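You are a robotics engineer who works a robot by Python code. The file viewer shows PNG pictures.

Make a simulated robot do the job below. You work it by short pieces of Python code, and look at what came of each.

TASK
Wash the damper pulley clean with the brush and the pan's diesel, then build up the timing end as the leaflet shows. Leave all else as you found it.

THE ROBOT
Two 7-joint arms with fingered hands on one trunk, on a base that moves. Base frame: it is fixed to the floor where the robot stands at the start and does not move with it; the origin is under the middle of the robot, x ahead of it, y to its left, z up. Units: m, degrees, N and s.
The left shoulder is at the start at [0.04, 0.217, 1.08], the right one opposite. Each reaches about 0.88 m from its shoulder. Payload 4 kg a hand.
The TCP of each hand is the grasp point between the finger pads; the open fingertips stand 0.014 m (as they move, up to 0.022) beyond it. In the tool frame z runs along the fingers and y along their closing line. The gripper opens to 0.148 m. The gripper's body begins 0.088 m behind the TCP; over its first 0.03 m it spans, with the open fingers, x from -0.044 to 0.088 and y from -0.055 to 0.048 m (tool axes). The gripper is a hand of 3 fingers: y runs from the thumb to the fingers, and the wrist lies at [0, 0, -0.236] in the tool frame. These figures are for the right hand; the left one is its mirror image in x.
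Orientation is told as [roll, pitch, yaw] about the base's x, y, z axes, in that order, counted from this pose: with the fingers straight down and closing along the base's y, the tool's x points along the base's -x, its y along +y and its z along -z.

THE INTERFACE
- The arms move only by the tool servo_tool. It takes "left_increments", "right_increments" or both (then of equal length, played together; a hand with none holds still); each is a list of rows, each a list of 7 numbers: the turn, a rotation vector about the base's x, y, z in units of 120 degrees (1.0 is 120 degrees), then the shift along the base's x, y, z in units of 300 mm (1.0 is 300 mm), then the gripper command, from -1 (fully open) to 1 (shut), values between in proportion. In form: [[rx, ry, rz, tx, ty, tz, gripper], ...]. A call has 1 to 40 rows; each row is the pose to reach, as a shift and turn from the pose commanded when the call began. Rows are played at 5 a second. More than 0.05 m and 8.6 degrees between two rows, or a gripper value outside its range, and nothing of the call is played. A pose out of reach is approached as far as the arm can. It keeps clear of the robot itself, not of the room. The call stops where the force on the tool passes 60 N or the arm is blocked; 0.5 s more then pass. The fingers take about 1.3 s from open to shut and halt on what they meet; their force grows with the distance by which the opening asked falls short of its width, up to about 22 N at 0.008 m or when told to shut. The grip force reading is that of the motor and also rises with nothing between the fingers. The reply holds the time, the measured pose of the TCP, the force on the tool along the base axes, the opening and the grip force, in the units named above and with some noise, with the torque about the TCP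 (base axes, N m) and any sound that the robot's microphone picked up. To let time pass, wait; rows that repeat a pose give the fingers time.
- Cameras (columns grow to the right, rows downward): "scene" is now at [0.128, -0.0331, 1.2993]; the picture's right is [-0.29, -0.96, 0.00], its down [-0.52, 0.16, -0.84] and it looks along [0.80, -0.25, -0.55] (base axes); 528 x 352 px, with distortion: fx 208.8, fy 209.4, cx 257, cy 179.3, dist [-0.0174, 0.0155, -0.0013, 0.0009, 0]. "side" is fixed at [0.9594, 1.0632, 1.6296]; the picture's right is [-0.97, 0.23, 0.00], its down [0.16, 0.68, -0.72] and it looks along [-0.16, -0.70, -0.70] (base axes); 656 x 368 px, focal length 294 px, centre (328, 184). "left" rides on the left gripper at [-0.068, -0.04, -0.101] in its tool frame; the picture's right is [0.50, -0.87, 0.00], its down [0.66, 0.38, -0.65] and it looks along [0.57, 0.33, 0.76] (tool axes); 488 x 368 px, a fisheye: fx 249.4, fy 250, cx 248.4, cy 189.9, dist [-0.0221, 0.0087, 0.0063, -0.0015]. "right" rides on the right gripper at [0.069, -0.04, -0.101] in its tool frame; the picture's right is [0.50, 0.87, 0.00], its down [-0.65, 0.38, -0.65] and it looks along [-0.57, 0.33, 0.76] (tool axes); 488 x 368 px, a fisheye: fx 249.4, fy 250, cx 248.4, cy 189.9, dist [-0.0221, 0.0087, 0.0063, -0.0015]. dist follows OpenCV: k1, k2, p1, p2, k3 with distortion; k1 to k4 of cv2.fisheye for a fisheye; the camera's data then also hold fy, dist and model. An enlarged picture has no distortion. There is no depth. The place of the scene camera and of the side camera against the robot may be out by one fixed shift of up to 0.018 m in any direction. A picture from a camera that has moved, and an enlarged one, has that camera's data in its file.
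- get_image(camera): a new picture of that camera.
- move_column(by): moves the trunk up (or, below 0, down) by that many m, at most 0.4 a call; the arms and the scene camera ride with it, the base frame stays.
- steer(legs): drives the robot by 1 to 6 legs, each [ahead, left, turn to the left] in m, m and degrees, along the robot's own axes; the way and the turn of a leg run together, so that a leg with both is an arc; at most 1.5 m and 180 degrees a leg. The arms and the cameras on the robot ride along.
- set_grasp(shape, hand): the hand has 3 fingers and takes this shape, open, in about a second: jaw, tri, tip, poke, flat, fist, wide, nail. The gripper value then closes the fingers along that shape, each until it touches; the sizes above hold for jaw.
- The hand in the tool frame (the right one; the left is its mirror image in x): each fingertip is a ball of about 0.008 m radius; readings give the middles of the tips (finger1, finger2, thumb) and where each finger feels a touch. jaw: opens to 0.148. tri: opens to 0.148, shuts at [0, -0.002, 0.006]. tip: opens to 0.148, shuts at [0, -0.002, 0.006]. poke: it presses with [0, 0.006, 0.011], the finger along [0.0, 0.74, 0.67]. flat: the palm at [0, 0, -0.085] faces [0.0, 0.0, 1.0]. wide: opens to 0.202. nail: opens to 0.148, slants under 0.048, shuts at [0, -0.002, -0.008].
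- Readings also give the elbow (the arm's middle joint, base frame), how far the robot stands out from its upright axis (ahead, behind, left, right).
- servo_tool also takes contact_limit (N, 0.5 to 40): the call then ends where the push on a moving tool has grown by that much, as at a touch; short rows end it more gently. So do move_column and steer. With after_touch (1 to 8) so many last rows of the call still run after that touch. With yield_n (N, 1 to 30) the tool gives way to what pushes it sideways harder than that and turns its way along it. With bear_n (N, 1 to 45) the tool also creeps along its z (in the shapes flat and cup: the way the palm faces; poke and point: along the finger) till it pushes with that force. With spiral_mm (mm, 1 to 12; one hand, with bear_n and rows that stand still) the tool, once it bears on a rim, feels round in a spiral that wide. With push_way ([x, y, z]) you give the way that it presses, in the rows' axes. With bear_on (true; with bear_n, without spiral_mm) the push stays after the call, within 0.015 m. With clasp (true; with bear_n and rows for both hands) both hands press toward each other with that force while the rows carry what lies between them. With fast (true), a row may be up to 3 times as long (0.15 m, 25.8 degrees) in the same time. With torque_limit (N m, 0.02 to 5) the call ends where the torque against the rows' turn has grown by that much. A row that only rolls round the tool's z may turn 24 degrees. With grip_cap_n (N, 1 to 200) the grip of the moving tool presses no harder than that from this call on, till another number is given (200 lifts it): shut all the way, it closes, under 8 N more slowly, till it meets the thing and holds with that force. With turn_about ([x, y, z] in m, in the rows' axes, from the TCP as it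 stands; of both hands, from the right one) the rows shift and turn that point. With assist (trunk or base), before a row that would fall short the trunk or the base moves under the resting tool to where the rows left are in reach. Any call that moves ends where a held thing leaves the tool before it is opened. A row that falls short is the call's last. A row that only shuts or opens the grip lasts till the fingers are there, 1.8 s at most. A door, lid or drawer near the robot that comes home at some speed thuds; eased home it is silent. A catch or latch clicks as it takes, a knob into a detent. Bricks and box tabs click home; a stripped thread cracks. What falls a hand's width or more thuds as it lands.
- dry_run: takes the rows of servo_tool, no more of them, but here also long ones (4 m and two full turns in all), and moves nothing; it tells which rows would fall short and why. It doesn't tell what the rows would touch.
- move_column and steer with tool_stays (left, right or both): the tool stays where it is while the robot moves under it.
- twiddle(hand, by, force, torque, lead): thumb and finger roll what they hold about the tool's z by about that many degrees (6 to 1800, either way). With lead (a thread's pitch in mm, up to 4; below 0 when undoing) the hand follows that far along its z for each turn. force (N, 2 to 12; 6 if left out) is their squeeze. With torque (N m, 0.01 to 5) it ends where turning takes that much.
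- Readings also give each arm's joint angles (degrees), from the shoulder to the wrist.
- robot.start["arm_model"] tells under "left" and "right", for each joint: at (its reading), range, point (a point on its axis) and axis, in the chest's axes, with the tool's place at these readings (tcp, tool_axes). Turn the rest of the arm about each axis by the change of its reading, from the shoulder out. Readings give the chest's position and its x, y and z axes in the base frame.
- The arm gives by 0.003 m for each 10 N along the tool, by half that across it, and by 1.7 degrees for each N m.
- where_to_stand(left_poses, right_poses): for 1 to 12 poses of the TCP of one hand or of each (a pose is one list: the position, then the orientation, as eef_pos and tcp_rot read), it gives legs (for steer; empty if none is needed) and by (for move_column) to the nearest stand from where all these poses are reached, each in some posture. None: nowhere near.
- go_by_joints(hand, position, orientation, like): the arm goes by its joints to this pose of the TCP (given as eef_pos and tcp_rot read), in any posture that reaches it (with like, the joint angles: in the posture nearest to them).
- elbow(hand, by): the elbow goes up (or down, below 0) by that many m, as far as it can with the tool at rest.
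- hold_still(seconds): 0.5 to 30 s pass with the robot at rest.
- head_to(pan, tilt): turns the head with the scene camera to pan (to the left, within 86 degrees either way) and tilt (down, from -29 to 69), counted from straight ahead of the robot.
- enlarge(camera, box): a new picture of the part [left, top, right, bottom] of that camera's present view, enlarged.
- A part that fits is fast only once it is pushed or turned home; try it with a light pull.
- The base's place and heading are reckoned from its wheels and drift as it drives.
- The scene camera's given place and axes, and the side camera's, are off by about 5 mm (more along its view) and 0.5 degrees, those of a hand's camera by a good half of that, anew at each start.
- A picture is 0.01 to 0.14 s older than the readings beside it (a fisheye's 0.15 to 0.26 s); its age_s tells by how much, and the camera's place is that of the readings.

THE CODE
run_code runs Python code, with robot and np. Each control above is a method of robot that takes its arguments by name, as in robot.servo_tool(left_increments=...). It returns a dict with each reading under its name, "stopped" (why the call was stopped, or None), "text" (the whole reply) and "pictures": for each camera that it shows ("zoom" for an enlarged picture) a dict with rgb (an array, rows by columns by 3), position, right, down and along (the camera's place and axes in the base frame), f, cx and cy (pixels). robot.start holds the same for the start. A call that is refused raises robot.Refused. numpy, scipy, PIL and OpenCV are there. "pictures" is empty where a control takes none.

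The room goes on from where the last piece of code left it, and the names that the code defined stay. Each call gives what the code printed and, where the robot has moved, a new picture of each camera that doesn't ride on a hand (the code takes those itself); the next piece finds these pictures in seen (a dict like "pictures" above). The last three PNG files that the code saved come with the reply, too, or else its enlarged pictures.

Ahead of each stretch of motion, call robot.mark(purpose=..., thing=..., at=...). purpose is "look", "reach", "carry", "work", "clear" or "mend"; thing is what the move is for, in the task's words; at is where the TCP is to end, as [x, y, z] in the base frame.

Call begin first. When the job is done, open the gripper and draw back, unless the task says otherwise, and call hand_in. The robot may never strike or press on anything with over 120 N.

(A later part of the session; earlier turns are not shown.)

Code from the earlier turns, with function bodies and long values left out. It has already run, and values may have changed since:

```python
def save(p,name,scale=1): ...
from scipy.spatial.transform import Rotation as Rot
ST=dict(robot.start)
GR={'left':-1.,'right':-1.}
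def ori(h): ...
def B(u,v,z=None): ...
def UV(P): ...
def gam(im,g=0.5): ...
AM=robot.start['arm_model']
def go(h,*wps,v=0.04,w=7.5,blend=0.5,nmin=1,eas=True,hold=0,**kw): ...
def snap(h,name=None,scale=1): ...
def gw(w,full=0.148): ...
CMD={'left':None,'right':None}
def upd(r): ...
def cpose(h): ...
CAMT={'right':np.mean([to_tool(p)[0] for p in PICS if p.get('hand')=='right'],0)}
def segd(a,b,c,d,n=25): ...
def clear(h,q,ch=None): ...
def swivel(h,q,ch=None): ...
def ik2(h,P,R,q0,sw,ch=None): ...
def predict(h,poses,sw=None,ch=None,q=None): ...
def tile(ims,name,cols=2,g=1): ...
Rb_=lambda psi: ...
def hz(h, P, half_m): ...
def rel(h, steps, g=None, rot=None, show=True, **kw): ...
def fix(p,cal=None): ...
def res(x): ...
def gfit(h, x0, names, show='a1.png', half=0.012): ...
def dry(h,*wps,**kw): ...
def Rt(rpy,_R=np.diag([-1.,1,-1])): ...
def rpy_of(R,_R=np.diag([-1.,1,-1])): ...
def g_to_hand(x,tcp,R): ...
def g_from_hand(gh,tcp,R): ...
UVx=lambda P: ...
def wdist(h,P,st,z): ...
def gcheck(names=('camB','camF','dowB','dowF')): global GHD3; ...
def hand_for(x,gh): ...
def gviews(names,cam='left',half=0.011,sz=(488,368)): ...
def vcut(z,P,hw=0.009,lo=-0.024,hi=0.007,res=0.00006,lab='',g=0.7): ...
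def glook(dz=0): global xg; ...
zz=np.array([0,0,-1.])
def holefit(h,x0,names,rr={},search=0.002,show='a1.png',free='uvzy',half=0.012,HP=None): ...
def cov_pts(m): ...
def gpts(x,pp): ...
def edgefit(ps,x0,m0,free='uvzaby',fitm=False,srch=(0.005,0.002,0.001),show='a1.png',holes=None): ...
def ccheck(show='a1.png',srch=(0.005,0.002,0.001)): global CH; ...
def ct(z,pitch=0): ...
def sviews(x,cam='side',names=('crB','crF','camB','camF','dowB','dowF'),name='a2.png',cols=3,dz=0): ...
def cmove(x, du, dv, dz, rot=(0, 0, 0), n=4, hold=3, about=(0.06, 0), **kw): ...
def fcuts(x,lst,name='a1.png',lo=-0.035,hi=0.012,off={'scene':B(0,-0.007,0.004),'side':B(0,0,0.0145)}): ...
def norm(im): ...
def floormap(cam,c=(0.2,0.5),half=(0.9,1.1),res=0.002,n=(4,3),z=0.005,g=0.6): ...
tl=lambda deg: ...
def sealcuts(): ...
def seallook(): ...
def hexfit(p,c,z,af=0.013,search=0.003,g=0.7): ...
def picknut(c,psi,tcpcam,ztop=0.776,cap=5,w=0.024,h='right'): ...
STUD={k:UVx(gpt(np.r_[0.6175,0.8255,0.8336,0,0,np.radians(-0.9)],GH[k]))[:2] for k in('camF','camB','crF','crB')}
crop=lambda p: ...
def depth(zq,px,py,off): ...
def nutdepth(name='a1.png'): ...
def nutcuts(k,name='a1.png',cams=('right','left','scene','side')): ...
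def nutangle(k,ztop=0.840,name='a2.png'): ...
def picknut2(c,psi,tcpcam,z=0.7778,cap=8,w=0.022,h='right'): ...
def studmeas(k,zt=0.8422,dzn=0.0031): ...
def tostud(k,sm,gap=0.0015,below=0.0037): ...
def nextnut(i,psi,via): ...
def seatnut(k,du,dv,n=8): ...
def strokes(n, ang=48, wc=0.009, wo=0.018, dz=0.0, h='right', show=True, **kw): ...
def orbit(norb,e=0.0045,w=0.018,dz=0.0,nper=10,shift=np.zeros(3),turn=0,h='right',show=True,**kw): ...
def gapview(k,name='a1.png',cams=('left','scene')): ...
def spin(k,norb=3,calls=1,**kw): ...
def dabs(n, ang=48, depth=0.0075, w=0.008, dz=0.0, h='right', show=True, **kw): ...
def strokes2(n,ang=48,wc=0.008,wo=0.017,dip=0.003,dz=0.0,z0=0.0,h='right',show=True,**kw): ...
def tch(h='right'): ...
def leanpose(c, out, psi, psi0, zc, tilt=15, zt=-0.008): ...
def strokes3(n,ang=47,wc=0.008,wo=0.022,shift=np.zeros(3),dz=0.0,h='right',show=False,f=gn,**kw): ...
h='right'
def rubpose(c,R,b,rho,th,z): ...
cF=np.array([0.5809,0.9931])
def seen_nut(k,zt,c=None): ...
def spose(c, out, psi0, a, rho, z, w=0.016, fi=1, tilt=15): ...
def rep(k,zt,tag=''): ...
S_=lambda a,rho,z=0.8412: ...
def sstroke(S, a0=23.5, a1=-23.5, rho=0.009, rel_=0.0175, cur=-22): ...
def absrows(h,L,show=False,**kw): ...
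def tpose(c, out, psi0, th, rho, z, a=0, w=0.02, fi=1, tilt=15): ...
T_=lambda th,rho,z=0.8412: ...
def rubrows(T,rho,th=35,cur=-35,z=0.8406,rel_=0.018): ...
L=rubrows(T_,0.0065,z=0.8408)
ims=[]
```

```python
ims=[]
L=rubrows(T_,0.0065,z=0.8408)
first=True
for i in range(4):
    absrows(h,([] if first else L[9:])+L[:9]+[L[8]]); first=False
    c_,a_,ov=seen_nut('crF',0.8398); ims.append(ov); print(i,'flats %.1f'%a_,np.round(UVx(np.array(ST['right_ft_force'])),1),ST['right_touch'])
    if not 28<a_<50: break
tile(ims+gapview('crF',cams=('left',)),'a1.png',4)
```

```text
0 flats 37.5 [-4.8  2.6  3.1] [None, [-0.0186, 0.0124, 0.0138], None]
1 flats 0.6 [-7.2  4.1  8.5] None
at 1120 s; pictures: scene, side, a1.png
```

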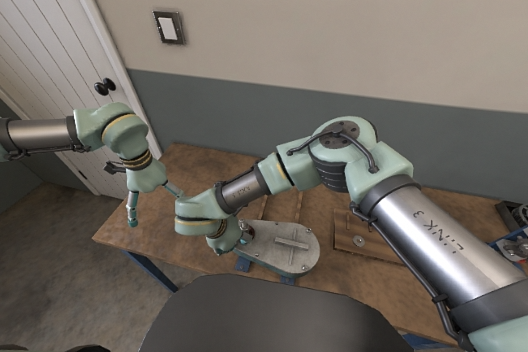

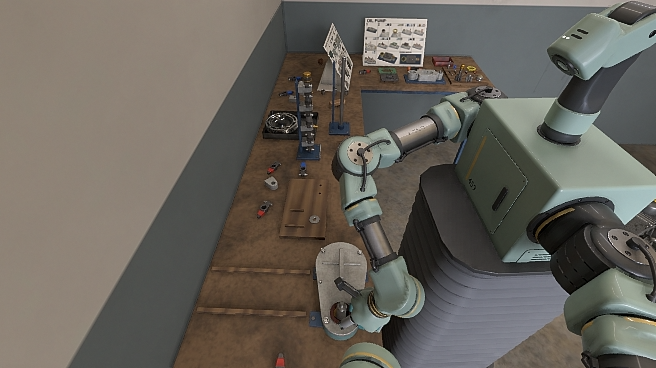

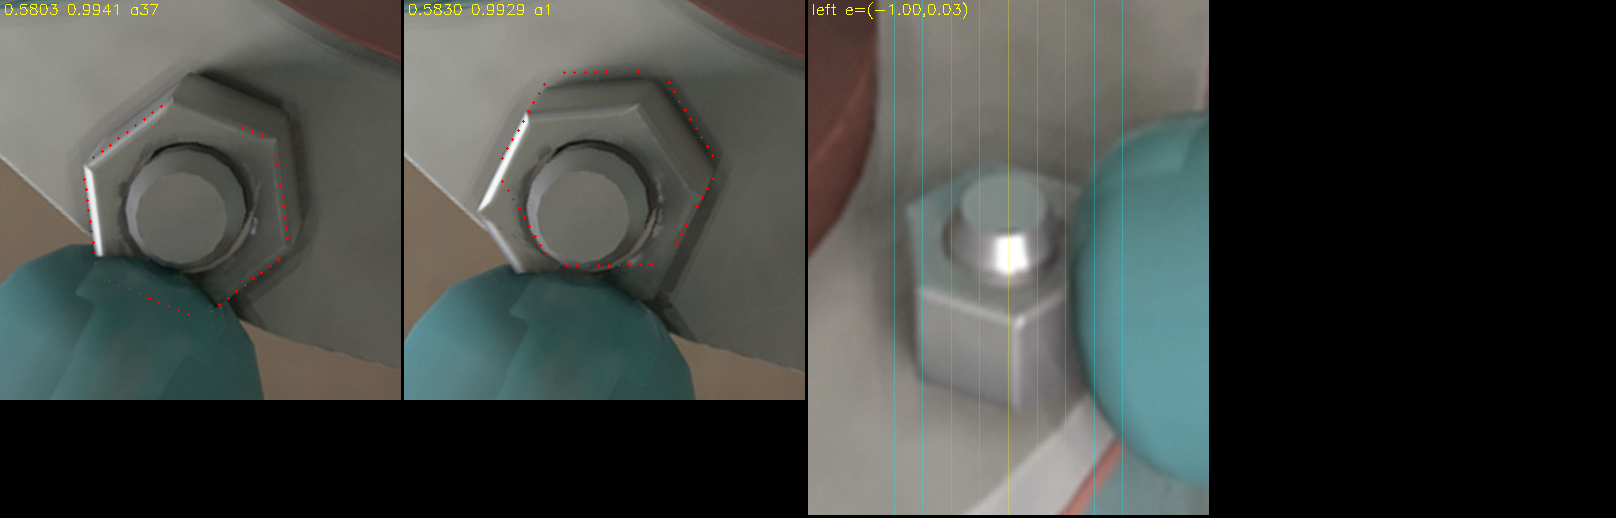

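```python
ims=[]
z_=0.8402
absrows(h,[T_(0,0.014,z_),T_(12,0.017,z_),T_(26,0.016,z_),T_(28,0.009,z_),T_(28,0.003,z_),T_(28,0.003,z_)]); ims.append(rep('crF',0.8392,'press')); print(ST['right_fingertips'][1])
# tangential push with the same depth
P1,R1,g1=T_(28,0.003,z_); t_=B(np.cos(np.radians(93)),np.sin(np.radians(93)),0)
absrows(h,[(P1+t_*0.002,R1,g1),(P1+t_*0.004,R1,g1),(P1+t_*0.004,R1,g1)]); ims.append(rep('crF',0.8392,'push4')); print(ST['right_fingertips'][1])
absrows(h,[(P1+t_*0.006,R1,g1),(P1+t_*0.007,R1,g1),(P1+t_*0.007,R1,g1)]); ims.append(rep('crF',0.8392,'push7')); print(ST['right_fingertips'][1])
tile(ims+gapview('crF',cams=('left',)),'a1.png',4)
```

```text
press nut [0.5819 0.9942] flats 2.4 F [-8.2  1.9  6.7] Tz -0.01 tcp [0.591  0.9892 0.8535] None
[-0.0216, 0.0132, 0.007]
push4 nut [0.5807 0.994 ] flats 49.2 F [-7.1  2.5  4.7] Tz 0.06 tcp [0.5909 0.9935 0.8538] [None, [-0.0187, 0.0137, 0.0153], None]
[-0.0209, 0.0121, 0.0072]
push7 nut [0.5817 0.9941] flats 45.9 F [-6.5  3.6  6.5] Tz -0.05 tcp [0.5917 0.9958 0.8527] [None, [-0.0184, 0.0149, 0.0146], None]
[-0.0208, 0.0105, 0.0069]
at 1123 s; pictures: scene, side, a1.png
```

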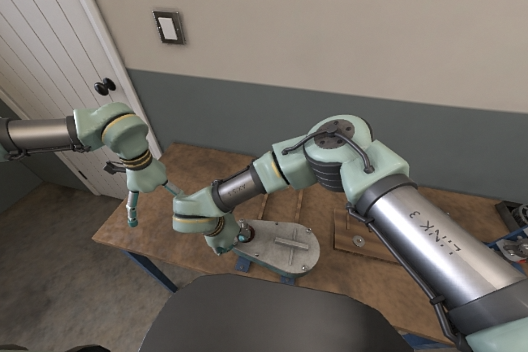

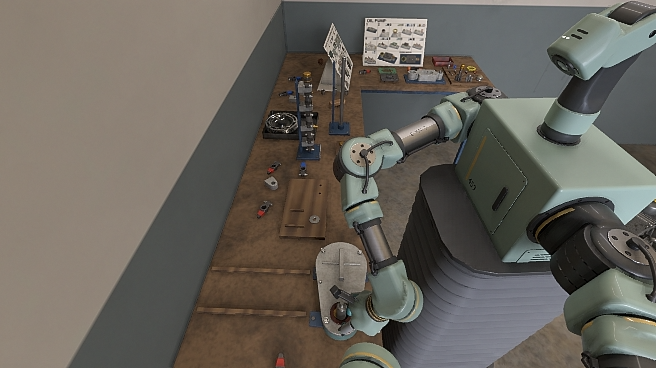

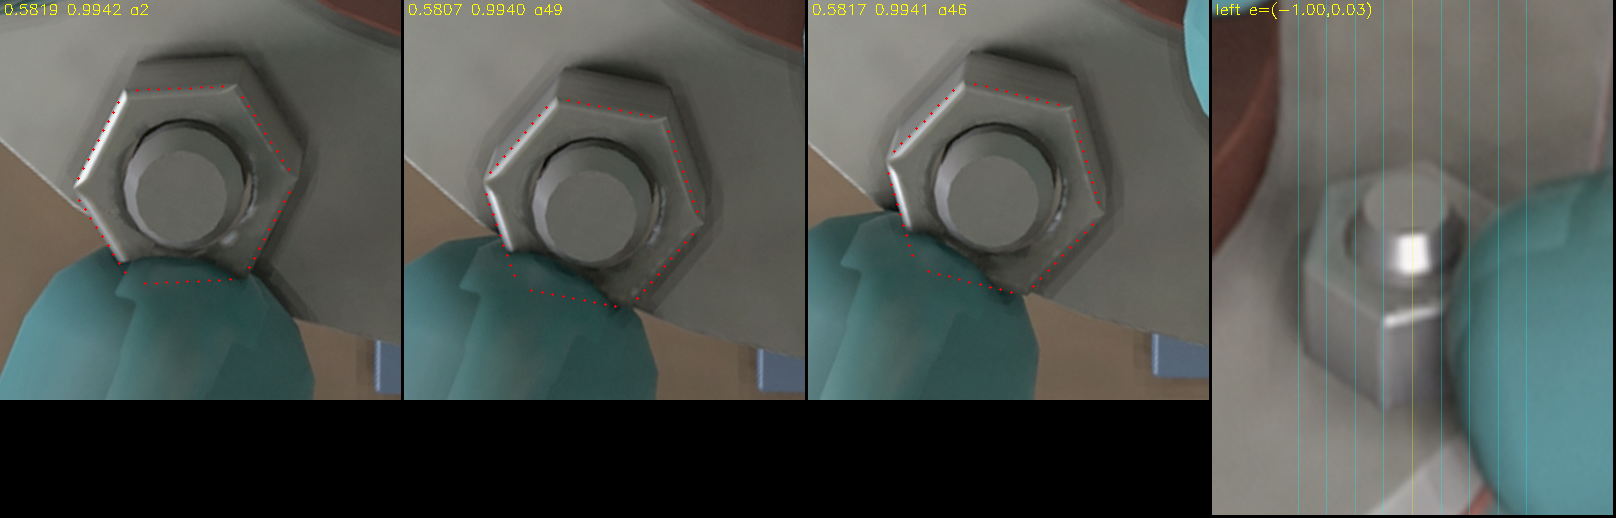

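```python
absrows(h,[T_(0,0.012,0.842),T_(0,0.017,0.842)])
Pv=B(*cF,0.8520)
go(h,(Pv,Rb_(120),gw(0.021)),v=0.004,w=5,hold=2,show=False); tch()
c_,a_,tc=nutangle('crF',0.8392,'a1.png')
r=rel(h,[zz*0.001*i for i in range(1,7)],contact_limit=2.5); tch()
```

```text
z 0.8515 w 0.0213 gf 0.0 F [-0.1, 0.8, -0.5] T [-0.02, -0.01, -0.02] tips [[0.0166, 0.0105, 0.0065], [-0.0163, 0.0102, 0.006], [0.0005, -0.0191, 0.0062]] touch None
nut [0.5813 0.9909] flats 40.6 tcp [0.5818 0.9939 0.8507]
t=1128.1 stop=None
 right uvz=[0.5817 0.9938 0.8474] rot=[0.0, 0.3, 104.8] F=[-0.1, -0.4, 3.8] T=[-0.02, -0.01, -0.02] w=0.0222 gf=0.1 el=[0.62 0.73 1.17]
   z 0.8474 w 0.0222 gf 0.1 F [-0.1, -0.4, 3.8] T [-0.02, -0.01, -0.02] tips [[0.0166, 0.0105, 0.0065], [-0.0163, 0.0102, 0.006], [0.0005, -0.0191, 0.0062]] touch None
at 1128 s; pictures: scene, side, a1.png
```

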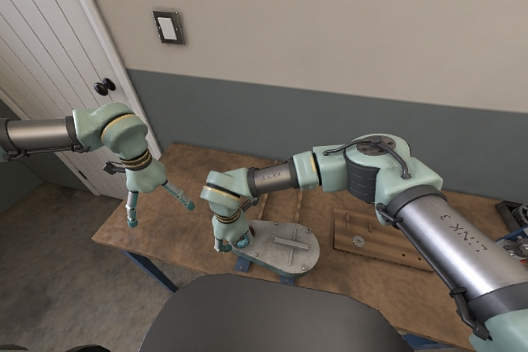

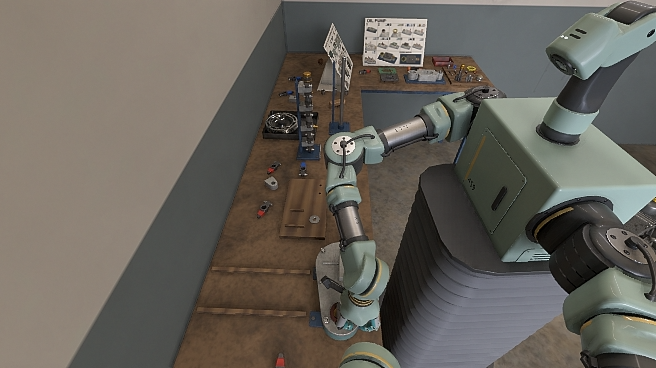

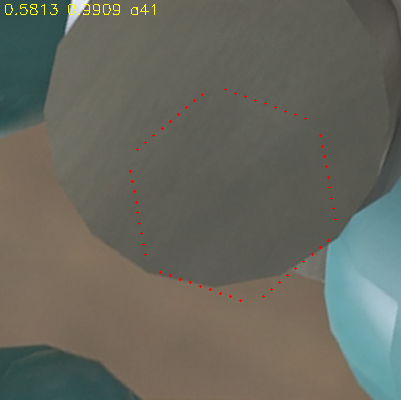

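```python
def leftfit(k,zt):
    zf=fix(hz('left',B(*STUD[k],zt),0.015)); c_,a_,ov=hexfit(zf,STUD[k],zt,search=0.003); return c_,a_,ov
g0=gapview('crF',cams=('left',))
r=rel(h,[zz*0.002,zz*0.003,zz*0.003],g=gw(0.006),show=False); tch()
r=rel(h,[zz*0.0]*3,rot=[[0,0,-7],[0,0,-14],[0,0,-14]],show=False); tch()
r=rel(h,[zz*0,-zz*0.003,-zz*0.007,-zz*0.007,-zz*0.007],g=gw(0.026),rot=[[0,0,0],[0,0,0],[0,0,14],[0,0,34],[0,0,34]],show=False); tch()
ov=rep('crF',0.8392,'after')
tile(g0+gapview('crF',cams=('left',))+[ov],'a1.png',4)
```

```text
z 0.8501 w 0.0138 gf 18.3 F [2.8, 0.4, 13.3] T [-0.38, 0.11, 0.06] tips [[0.0092, 0.0031, 0.0016], [0.0022, 0.0025, -0.0022], [0.0, -0.0065, 0.0006]] touch None
   z 0.8522 w 0.0068 gf 13.9 F [0.3, 2.5, 8.5] T [-0.07, -0.01, 0.02] tips [[0.0092, 0.0002, 0.0023], [0.0012, 0.0041, -0.0003], [-0.0002, -0.0054, 0.0027]] touch None
Traceback (most recent call last):
  File "code399", line 6, in <module>
    r=rel(h,[zz*0,-zz*0.003,-zz*0.007,-zz*0.007,-zz*0.007],g=gw(0.026),rot=[[0,0,0],[0,0,0],[0,0,14],[0,0,34],[0,0,34]],show=False); tch()
  File "code142", line 7, in rel
    r=upd(robot.servo_tool(**{h+'_increments':[list(rot[i]/120)+list(steps[i]/0.3)+[float(np.clip(gs[i],-1,1))] for i in range(n)]},**kw))
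          ~~~~~~~~~~~~~~~~^^^^^^^^^^^^^^^^^^^^^^^^^^^^^^^^^^^^^^^^^^^^^^^^^^^^^^^^^^^^^^^^^^^^^^^^^^^^^^^^^^^^^^^^^^^^^^^^^^^^^^^^^^^^^^^
Refused: row 3 steps farther than a row can; nothing moved
at 1130 s; pictures: scene, side, 2764_zoom.png
```

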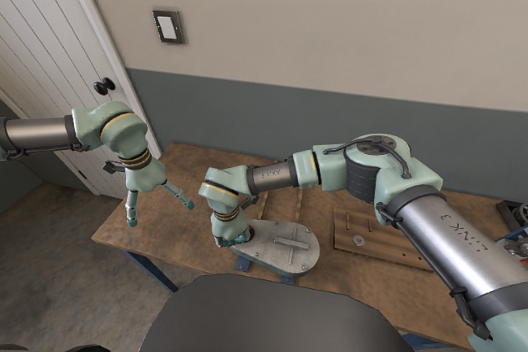

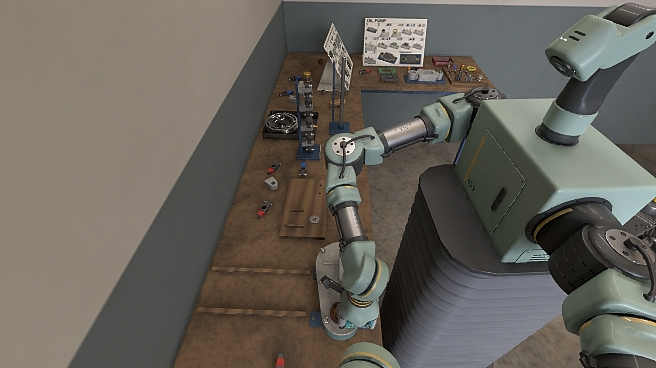

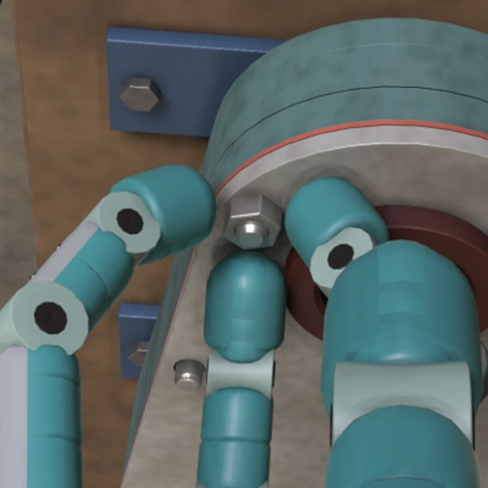

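```python
rel(h,[-zz*0.004],g=gw(0.024),show=False)
go(h,T_(20,0.0185,0.843),v=0.004,w=7,hold=3,show=False); tch()
ov=rep('crF',0.8392,'after')
tile(g0+gapview('crF',cams=('left',))+[ov],'a1.png',4)
```

```text
z 0.8554 w 0.0244 gf 0.0 F [0.3, -0.2, 0.0] T [0.02, 0.0, -0.01] tips [[0.0177, 0.0097, 0.0059], [-0.0169, 0.01, 0.006], [0.0001, -0.02, 0.0056]] touch None
after nut [0.5808 0.9936] flats 46.6 F [ 0.3 -0.1  0. ] Tz -0.01 tcp [0.5783 0.9891 0.8554] None
at 1133 s; pictures: scene, side, a1.png
```

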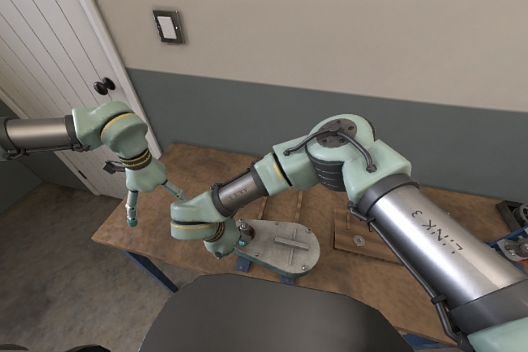

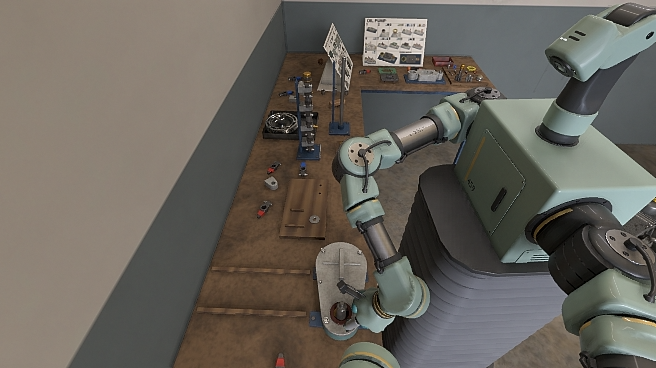

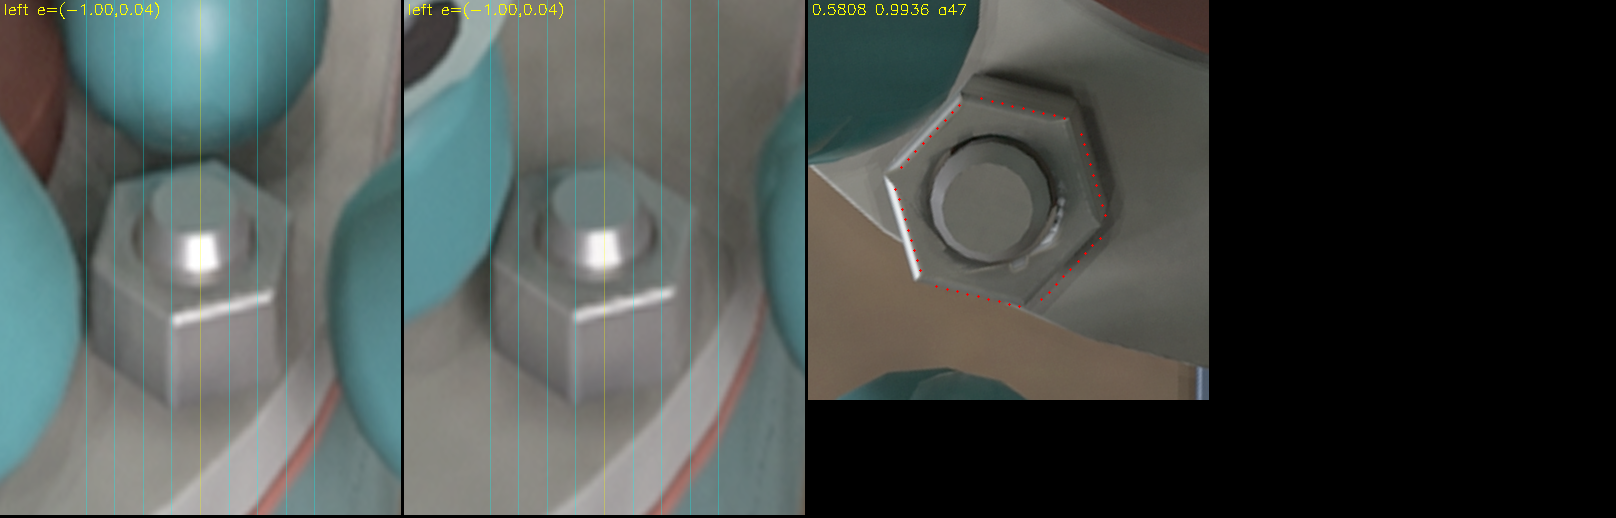

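```python
ims=[]
z_=0.8408
P1,R1,g1=T_(12,0.003,z_); t_=B(np.cos(np.radians(76)),np.sin(np.radians(76)),0)
absrows(h,[T_(15,0.016,z_),T_(14,0.009,z_),(P1,R1,g1),(P1+t_*0.002,R1,g1),(P1+t_*0.004,R1,g1),(P1+t_*0.004,R1,g1)]); ims.append(rep('crF',0.8392,'push4')); print(ST['right_fingertips'][1])
absrows(h,[(P1+t_*0.006,R1,g1),(P1+t_*0.008,R1,g1),(P1+t_*0.008,R1,g1)]); ims.append(rep('crF',0.8392,'push8')); print(ST['right_fingertips'][1])
tile(ims+gapview('crF',cams=('left',)),'a1.png',4)
```

```text
push4 nut [0.5818 0.9943] flats 45.8 F [-5.6  2.5  2.8] Tz -0.04 tcp [0.5918 0.9928 0.8556] None
[-0.0207, 0.0126, 0.0076]
push8 nut [0.5822 0.9948] flats 55.8 F [-2.3  2.   1.3] Tz -0.02 tcp [0.5943 0.9952 0.8534] None
[-0.0184, 0.0089, 0.006]
at 1135 s; pictures: scene, side, a1.png
```

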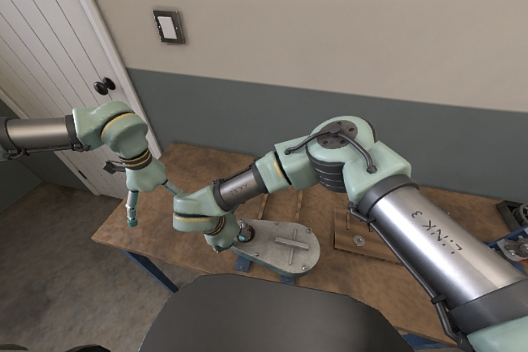

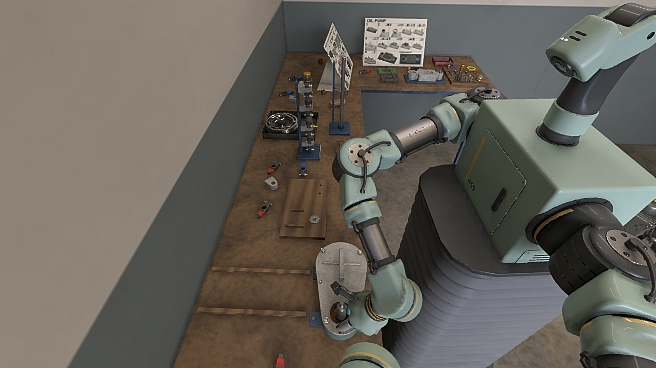

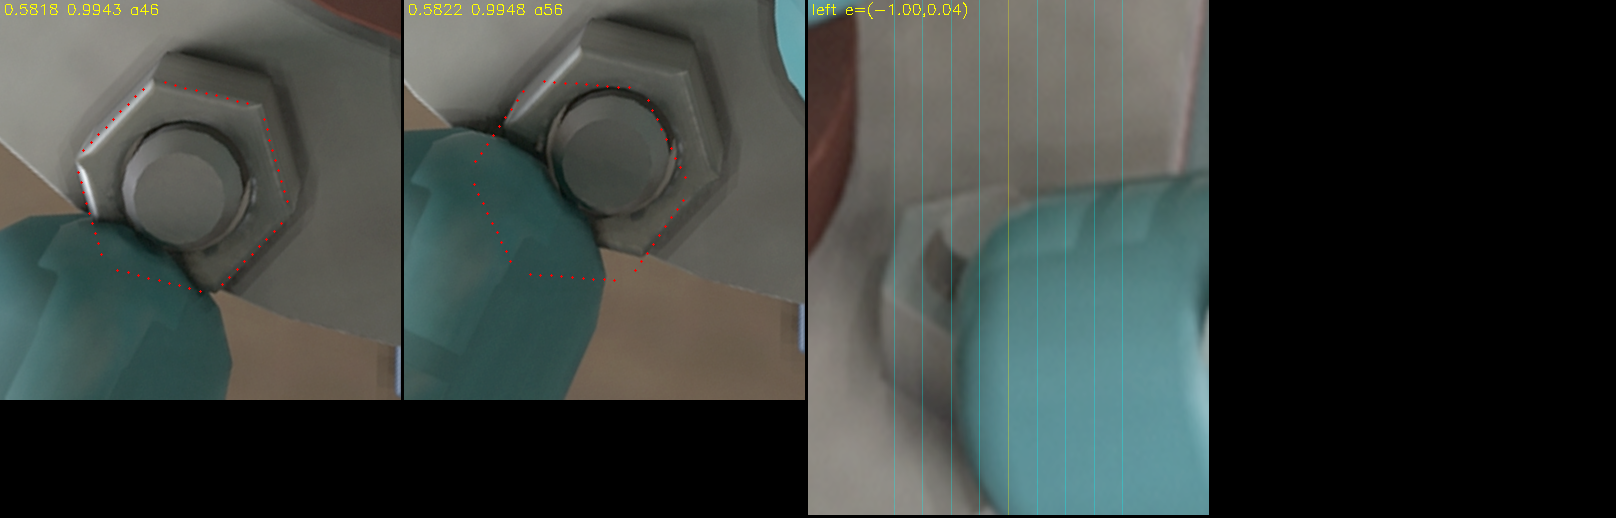

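```python
absrows(h,[T_(-10,0.012,0.843),T_(0,0.018,0.847)])
S_=lambda a,rho,z=0.8398: spose(cF,151,121,a,rho,z,w=0.022,tilt=17)
p0=S_(15,0.019)
r=upd(robot.set_grasp(shape='nail',hand=h)); GR[h]=-1; tch()
go(h,(cpose(h)[0],cpose(h)[1],p0[2]),show=False)
go(h,p0,v=0.005,w=6,hold=2,show=False); tch()
ims=[rep('crF',0.8392,'ready')]
absrows(h,[S_(15,0.015),S_(15,0.012),S_(15,0.009),S_(15,0.009)]); ims.append(rep('crF',0.8392,'press')); print(ST['right_fingertips'][1])
tile(ims+gapview('crF',cams=('left',)),'a1.png',4)
```

```text
z 0.8592 w 0.1369 gf 0.1 F [0.7, 0.1, -0.5] T [0.01, -0.02, 0.05] tips [[0.0698, 0.0403, 0.0056], [-0.0698, 0.0401, 0.006], [-0.0003, -0.0801, 0.0059]] touch None
   z 0.8386 w 0.0218 gf 0.0 F [-0.1, 0.7, 0.9] T [0.01, 0.0, -0.02] tips [[0.0172, 0.0091, -0.0074], [-0.0171, 0.0102, -0.0076], [-0.0006, -0.0189, -0.0083]] touch None
ready nut [0.5807 0.9937] flats 46.2 F [-0.3  0.6  0.9] Tz -0.02 tcp [0.5835 0.9922 0.8386] None
press nut [0.5818 0.9931] flats 46.1 F [-3.5  0.8  2.3] Tz 0.01 tcp [0.5903 0.9917 0.8391] [None, [-0.0141, 0.0083, -0.0001], None]
[-0.0176, 0.011, -0.0078]
at 1145 s; pictures: scene, side, a1.png
```

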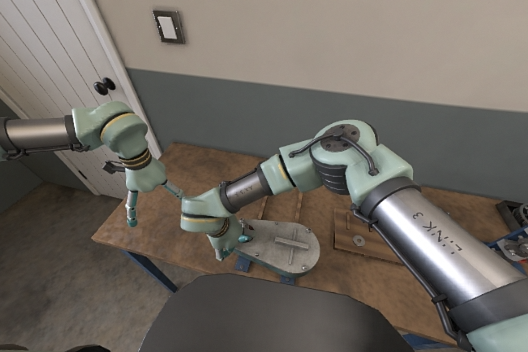

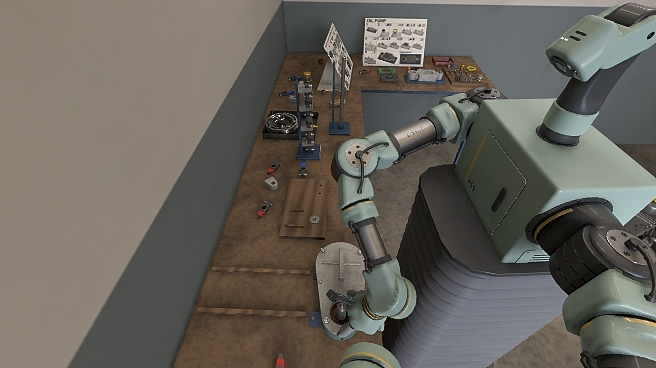

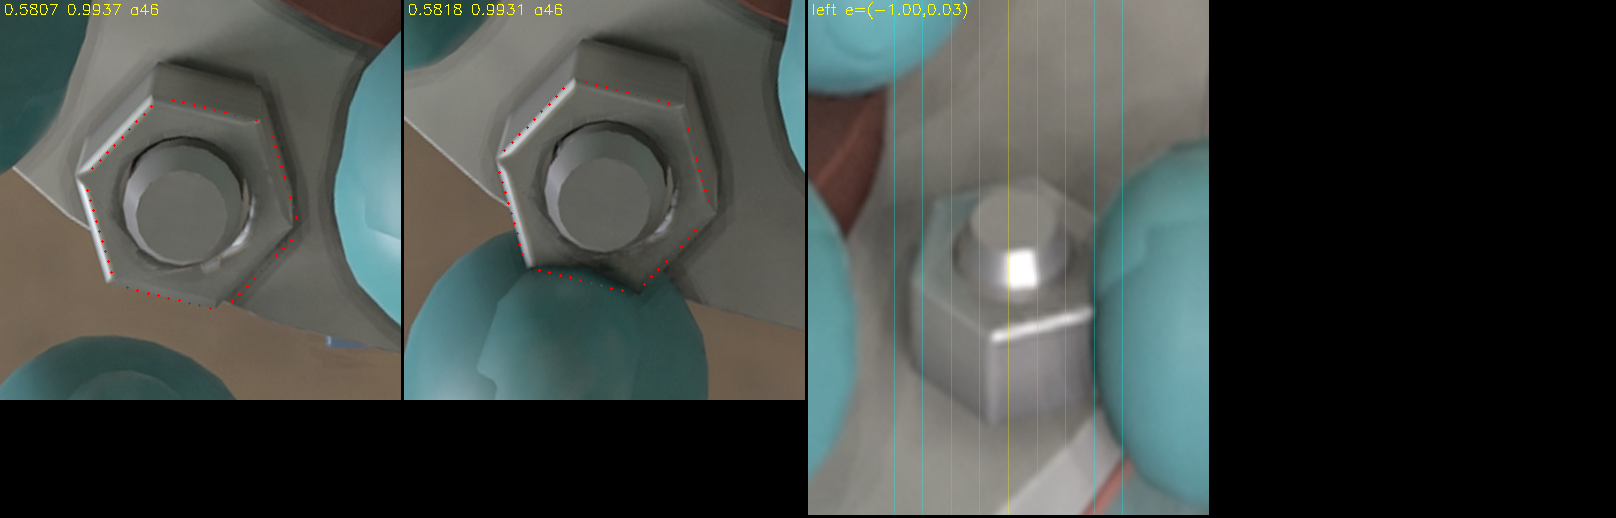

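```python
ims=[]
absrows(h,[S_(15,0.0075,0.8394),S_(13,0.006,0.8392),S_(13,0.006,0.8392)]); ims.append(rep('crF',0.8392,'press')); print(ST['right_fingertips'][1])
if abs(ST['right_ft_force'][2])<7:
    absrows(h,[S_(5,0.006,0.8392),S_(-3,0.006,0.8392),S_(-3,0.006,0.8392)]); ims.append(rep('crF',0.8392,'roll')); print(ST['right_fingertips'][1])
tile(ims+gapview('crF',cams=('left',)),'a1.png',4)
```

```text
press nut [0.5816 0.9931] flats 44.7 F [-5.5  1.5  3.8] Tz 0.0 tcp [0.5932 0.9912 0.8394] [None, [-0.0174, 0.0084, 0.0], None]
[-0.0202, 0.0109, -0.0082]
roll nut [0.5831 0.9916] flats 35.2 F [-2.   1.4  1.5] Tz -0.01 tcp [0.5935 0.9886 0.8399] None
[-0.0188, 0.0115, -0.0074]
at 1147 s; pictures: scene, side, a1.png
```

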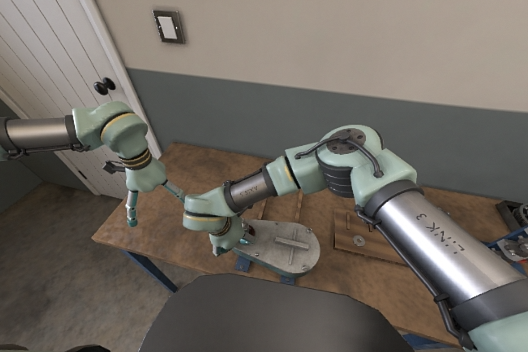

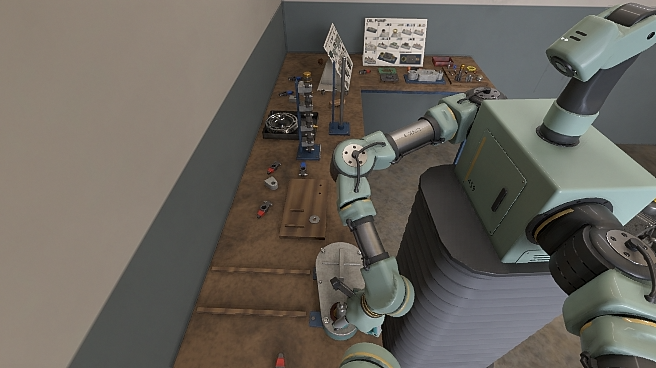

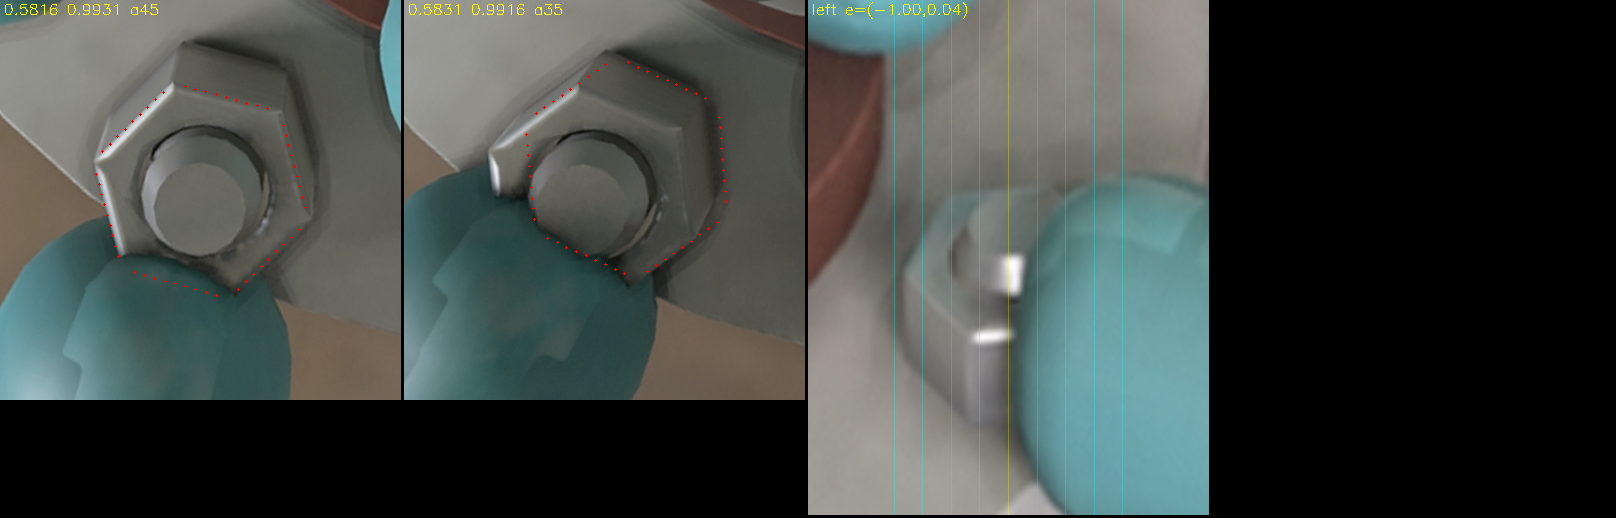

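```python
ims=[]
absrows(h,[S_(-12,0.006,0.8392),S_(-21,0.006,0.8392),S_(-21,0.006,0.8392)]); ims.append(rep('crF',0.8392,'roll')); print(ST['right_fingertips'][1])
absrows(h,[S_(-21,0.012,0.8392),S_(-21,0.018,0.8392),S_(-21,0.018,0.8392),S_(-21,0.018,0.8392)]); ims.append(rep('crF',0.8392,'free')); print(ST['right_fingertips'][1])
tile(ims+gapview('crF',cams=('left',)),'a1.png',4)
```

```text
Traceback (most recent call last):
  File "code404", line 2, in <module>
    absrows(h,[S_(-12,0.006,0.8392),S_(-21,0.006,0.8392),S_(-21,0.006,0.8392)]); ims.append(rep('crF',0.8392,'roll')); print(ST['right_fingertips'][1])
    ~~~~~~~^^^^^^^^^^^^^^^^^^^^^^^^^^^^^^^^^^^^^^^^^^^^^^^^^^^^^^^^^^^^^^^^^^^^
  File "code390", line 3, in absrows
    return rel(h,[p[0]-P0 for p in L],g=[p[2] for p in L],rot=[Rot.from_matrix(p[1]@R0_.T).as_rotvec(degrees=True) for p in L],show=show,**kw)
  File "code142", line 7, in rel
    r=upd(robot.servo_tool(**{h+'_increments':[list(rot[i]/120)+list(steps[i]/0.3)+[float(np.clip(gs[i],-1,1))] for i in range(n)]},**kw))
          ~~~~~~~~~~~~~~~~^^^^^^^^^^^^^^^^^^^^^^^^^^^^^^^^^^^^^^^^^^^^^^^^^^^^^^^^^^^^^^^^^^^^^^^^^^^^^^^^^^^^^^^^^^^^^^^^^^^^^^^^^^^^^^^
Refused: row 1 steps farther than a row can; nothing moved
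at 1147 s; pictures: scene, side
```

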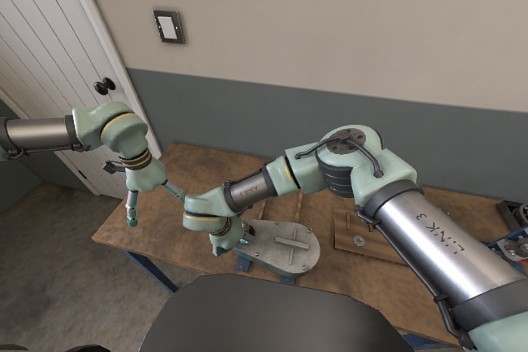

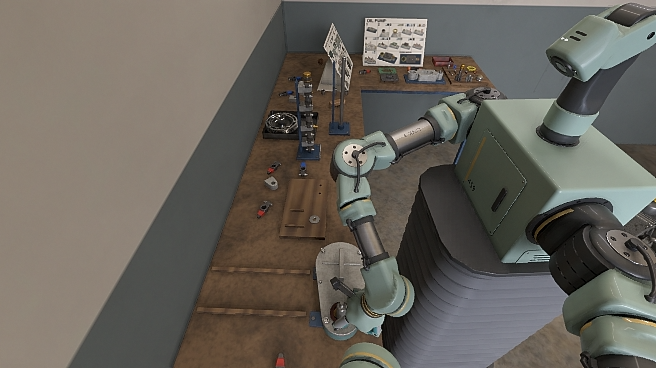

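```python
ims=[]
absrows(h,[S_(-11,0.006,0.8392),S_(-19,0.006,0.8392),S_(-19,0.006,0.8392)]); ims.append(rep('crF',0.8392,'roll')); print(ST['right_fingertips'][1])
absrows(h,[S_(-19,0.012,0.8392),S_(-19,0.018,0.8392),S_(-19,0.018,0.8392),S_(-19,0.018,0.8392)]); ims.append(rep('crF',0.8392,'free')); print(ST['right_fingertips'][1])
tile(ims+gapview('crF',cams=('left',)),'a1.png',4)
```

```text
roll nut [0.581  0.9922] flats 26.6 F [-1.8  3.1  1.6] Tz -0.01 tcp [0.5922 0.9848 0.8384] None
[-0.0194, 0.0113, -0.0078]
free nut [0.5794 0.9958] flats 25.1 F [ 0.6  0.6 -0.3] Tz -0.02 tcp [0.5855 0.9916 0.8374] None
[-0.0165, 0.0095, -0.0084]
at 1149 s; pictures: scene, side, a1.png
```

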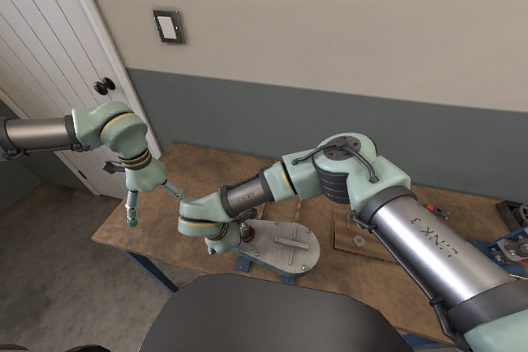

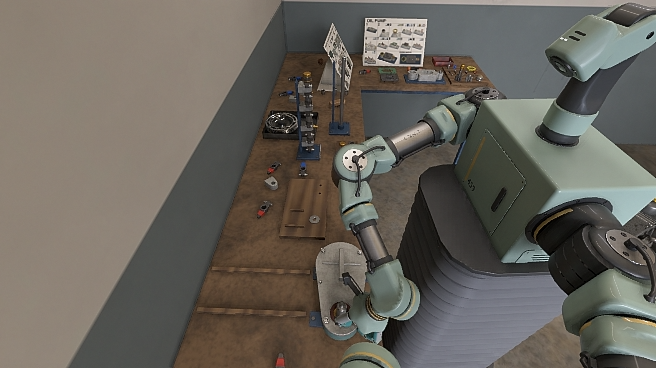

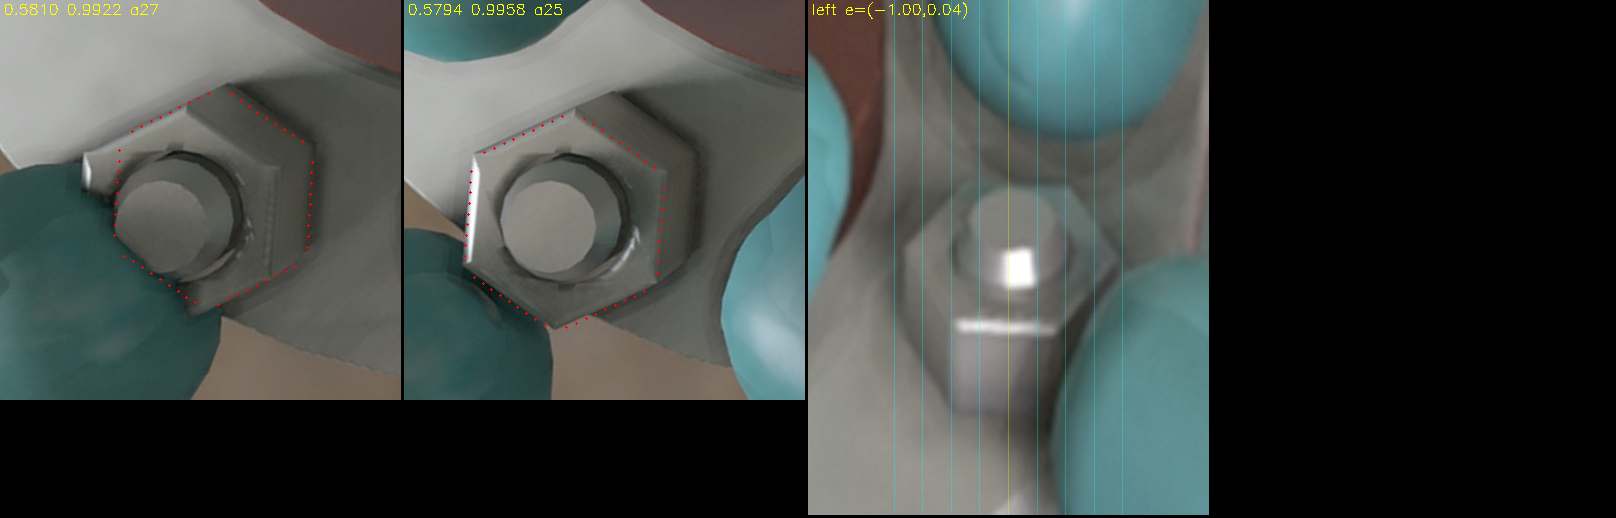

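```python
ims=[]; z_=0.8416
absrows(h,[S_(-12,0.018,z_),S_(-6,0.017,z_),S_(-6,0.013,z_),S_(-6,0.0095,z_),S_(-6,0.0095,z_)]); ims.append(rep('crF',0.8392,'press')); print(ST['right_fingertips'][1])
absrows(h,[S_(-13,0.009,z_),S_(-20,0.009,z_),S_(-20,0.009,z_)]); ims.append(rep('crF',0.8392,'roll')); print(ST['right_fingertips'][1])
print([k for k in ST if 'sound' in k or 'heard' in k])
tile(ims+gapview('crF',cams=('left',)),'a1.png',4)
```

```text
press nut [0.5826 0.9939] flats 25.5 F [-2.9  1.1  0.5] Tz -0.03 tcp [0.5901 0.9876 0.8414] None
[-0.0183, 0.0115, -0.0068]
roll nut [0.5798 0.9944] flats 24.1 F [-2.   3.   1.2] Tz 0.0 tcp [0.5887 0.9872 0.8412] None
[-0.0189, 0.0109, -0.0064]
['heard']
at 1151 s; pictures: scene, side, a1.png
```

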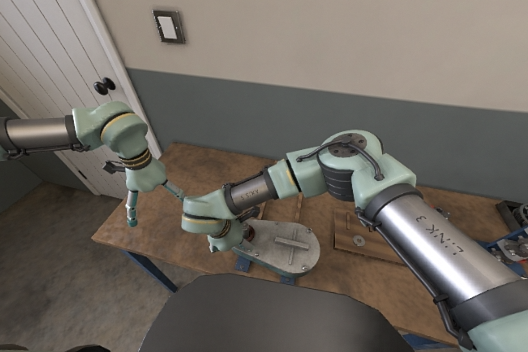

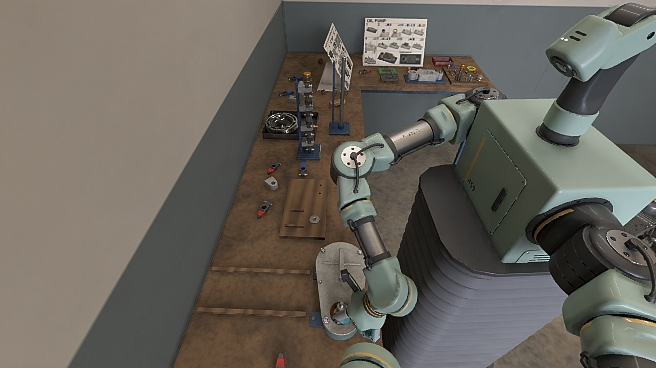

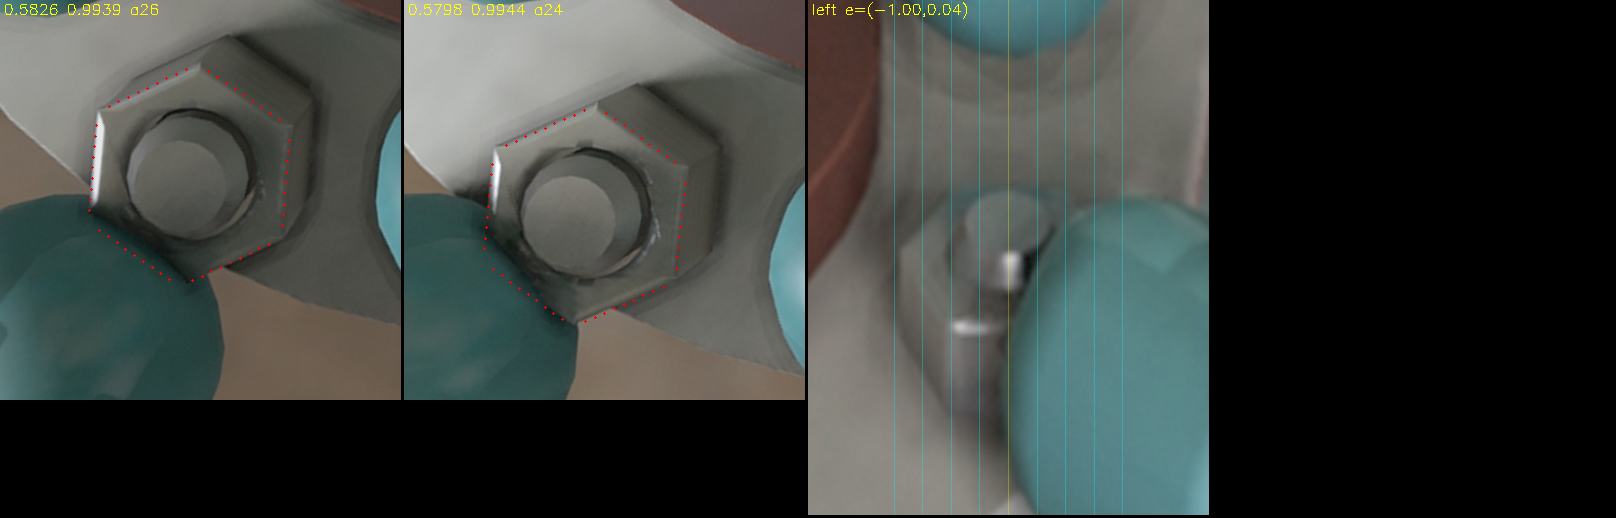

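```python
print(AM['left']['range'], CAMT['left'], ST['left_joint angles'])
camL=np.array([-0.068,-0.04,-0.101]); axL=np.array([[0.50,-0.87,0],[0.66,0.38,-0.65],[0.57,0.33,0.76]])
def fingers(w):
    out=[]
    for d in ([0.866,0.5],[-0.866,0.5],[0,-1]):
        d=np.array(d); out.append([np.r_[d*0.035,-0.09],np.r_[d*(0.058+0.2*w),-0.04],np.r_[d*(w/2+0.008),0.006]])
    return out
q0=np.array(ST['left_joint angles']); sw0=swivel('left',q0)
res_=[]
tg=[B(0.581,0.993,0.834),B(0.658,0.993,0.834),B(0.619,0.972,0.84)]
for az in range(-130,-9,20):
  for pit in (10,25,40):
    for roll in range(0,360,30):
        z_=B(np.cos(np.radians(az))*np.cos(np.radians(pit)),np.sin(np.radians(az))*np.cos(np.radians(pit)),-np.sin(np.radians(pit)))
        x_=np.cross([0,0,1],z_); x_/=np.linalg.norm(x_); y_=np.cross(z_,x_)
        R=np.stack([x_,y_,z_],1)@Rot.from_euler('z',roll,degrees=True).as_matrix()
        C=B(0.62,1.21,0.848); P=C-R@camL
        ok=True
        for t in tg:
            c=axL@(R.T@(t-C)); th=np.arctan2(np.hypot(c[0],c[1]),c[2]); px=c[:2]/np.hypot(c[0],c[1])*th*245
            if abs(px[0])>200 or abs(px[1])>145: ok=False
        if not ok: continue
        F=[[P+R@a for a in f] for f in fingers(0.06)]
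        los=min(segd(C,t,f[i],f[i+1]) for t in tg for f in F for i in (0,1))-0.012
        zmin=min(a[2] for f in F for a in f)-0.012; vmin=min(UVx(a)[1] for f in F for a in f)-0.012
        if los<0.006 or zmin<0.785 or vmin<1.075: continue
        q,e=ik2('left',P,R,q0,sw0)
        if e>0.002: continue
        res_.append((np.abs(q-q0).max(),az,pit,roll,round(los,3),round(zmin,3),round(vmin,3),q.round(0),clear('left',q),P,R))
res_.sort(key=lambda a:a[0])
for a in res_[:14]: print(a[:9],UV(a[9]), np.degrees(Rot.from_matrix(a[10]@ori('left').T).magnitude()).round(0))
```

```text
[[-66.0, 170.0], [-23.0, 147.0], [-147.0, 147.0], [2.0, 144.0], [-164.0, 164.0], [-164.0, 164.0], [-172.0, 172.0]] [-0.068 -0.04  -0.101] [95.9, 66.5, -106.5, 119.6, -122.3, 95.4, 55.6]
(np.float64(80.15351426145314), -70, 25, 30, np.float64(0.02), np.float64(0.817), np.float64(1.08), array([ 48.,  60., -77.,  82., -42.,  53.,  33.]), (np.float64(0.048), 'cam-bench')) [0.6978 1.11   0.8675] 78.0
(np.float64(91.92950521907407), -110, 10, 60, np.float64(0.029), np.float64(0.869), np.float64(1.078), array([ 51.,  54., -80.,  68., -64., 113., -36.]), (np.float64(0.044), 'cam-bench')) [0.5807 1.1039 0.9082] 83.0
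(np.float64(93.42043308819595), -70, 10, 60, np.float64(0.029), np.float64(0.869), np.float64(1.078), array([ 34.,  64., -65.,  87., -29.,  59., -13.]), (np.float64(0.044), 'cam-bench')) [0.6581 1.1034 0.9082] 81.0
(np.float64(108.07039282637082), -110, 25, 90, np.float64(0.02), np.float64(0.817), np.float64(1.081), array([ 45.,  62., -75.,  84., -70.,  95., -52.]), (np.float64(0.048), 'cam-bench')) [0.5413 1.1107 0.8669] 83.0
at 1151 s; pictures: none, as the robot has not moved
```

```python
absrows('right',[S_(-20,0.014,0.842),S_(-12,0.0185,0.842),S_(-4,0.0185,0.842)])
PL,RL=res_[0][9]+B(0,0.02,0),res_[0][10]
robot.mark(purpose='look',thing='gap under the cover nuts',at=list(PL))
Pl,Rl=cpose('left')
mid=(Pl+PL)/2+B(0,0.01,0.015); Rmid=Rot.from_rotvec(0.55*Rot.from_matrix(RL@Rl.T).as_rotvec()).as_matrix()@Rl
predict('left',[(mid,Rmid),(PL,RL)])
dry('left',(mid,Rmid,gw(0.08)),(PL,RL,gw(0.06)))
go('left',(mid,Rmid,gw(0.08)),(PL,RL,gw(0.06)),v=0.025,hold=3)
pl=snap('left'); save(gam(pl['rgb'],0.8),'a1.png',2)
print(UV(fix(pl)['position']))
```

```text
[0.6494 1.1754 0.9237] q [ 75.  70. -92.  97. -81.  69.  48.] err 0.000 sw 9 el [0.37 1.4  1.19] (np.float64(0.165), 'cam-bench')
[0.6978 1.13   0.8675] q [ 47.  61. -75.  79. -43.  57.  31.] err 0.000 sw 9 el [0.38 1.37 1.1 ] (np.float64(0.048), 'cam-bench')
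12 every row is in reach
t=1156.1 stop=None
 left uvz=[0.6988 1.1293 0.8697] rot=[61.8, 26.8, 170.9] F=[0.12, -0.1, 0.21] T=[-0.03, 0.0, 0.02] w=0.0582 gf=0.0 el=[0.38 1.37 1.11]
[0.6191 1.2304 0.8533]
at 1156 s; pictures: scene, side, a1.png
```

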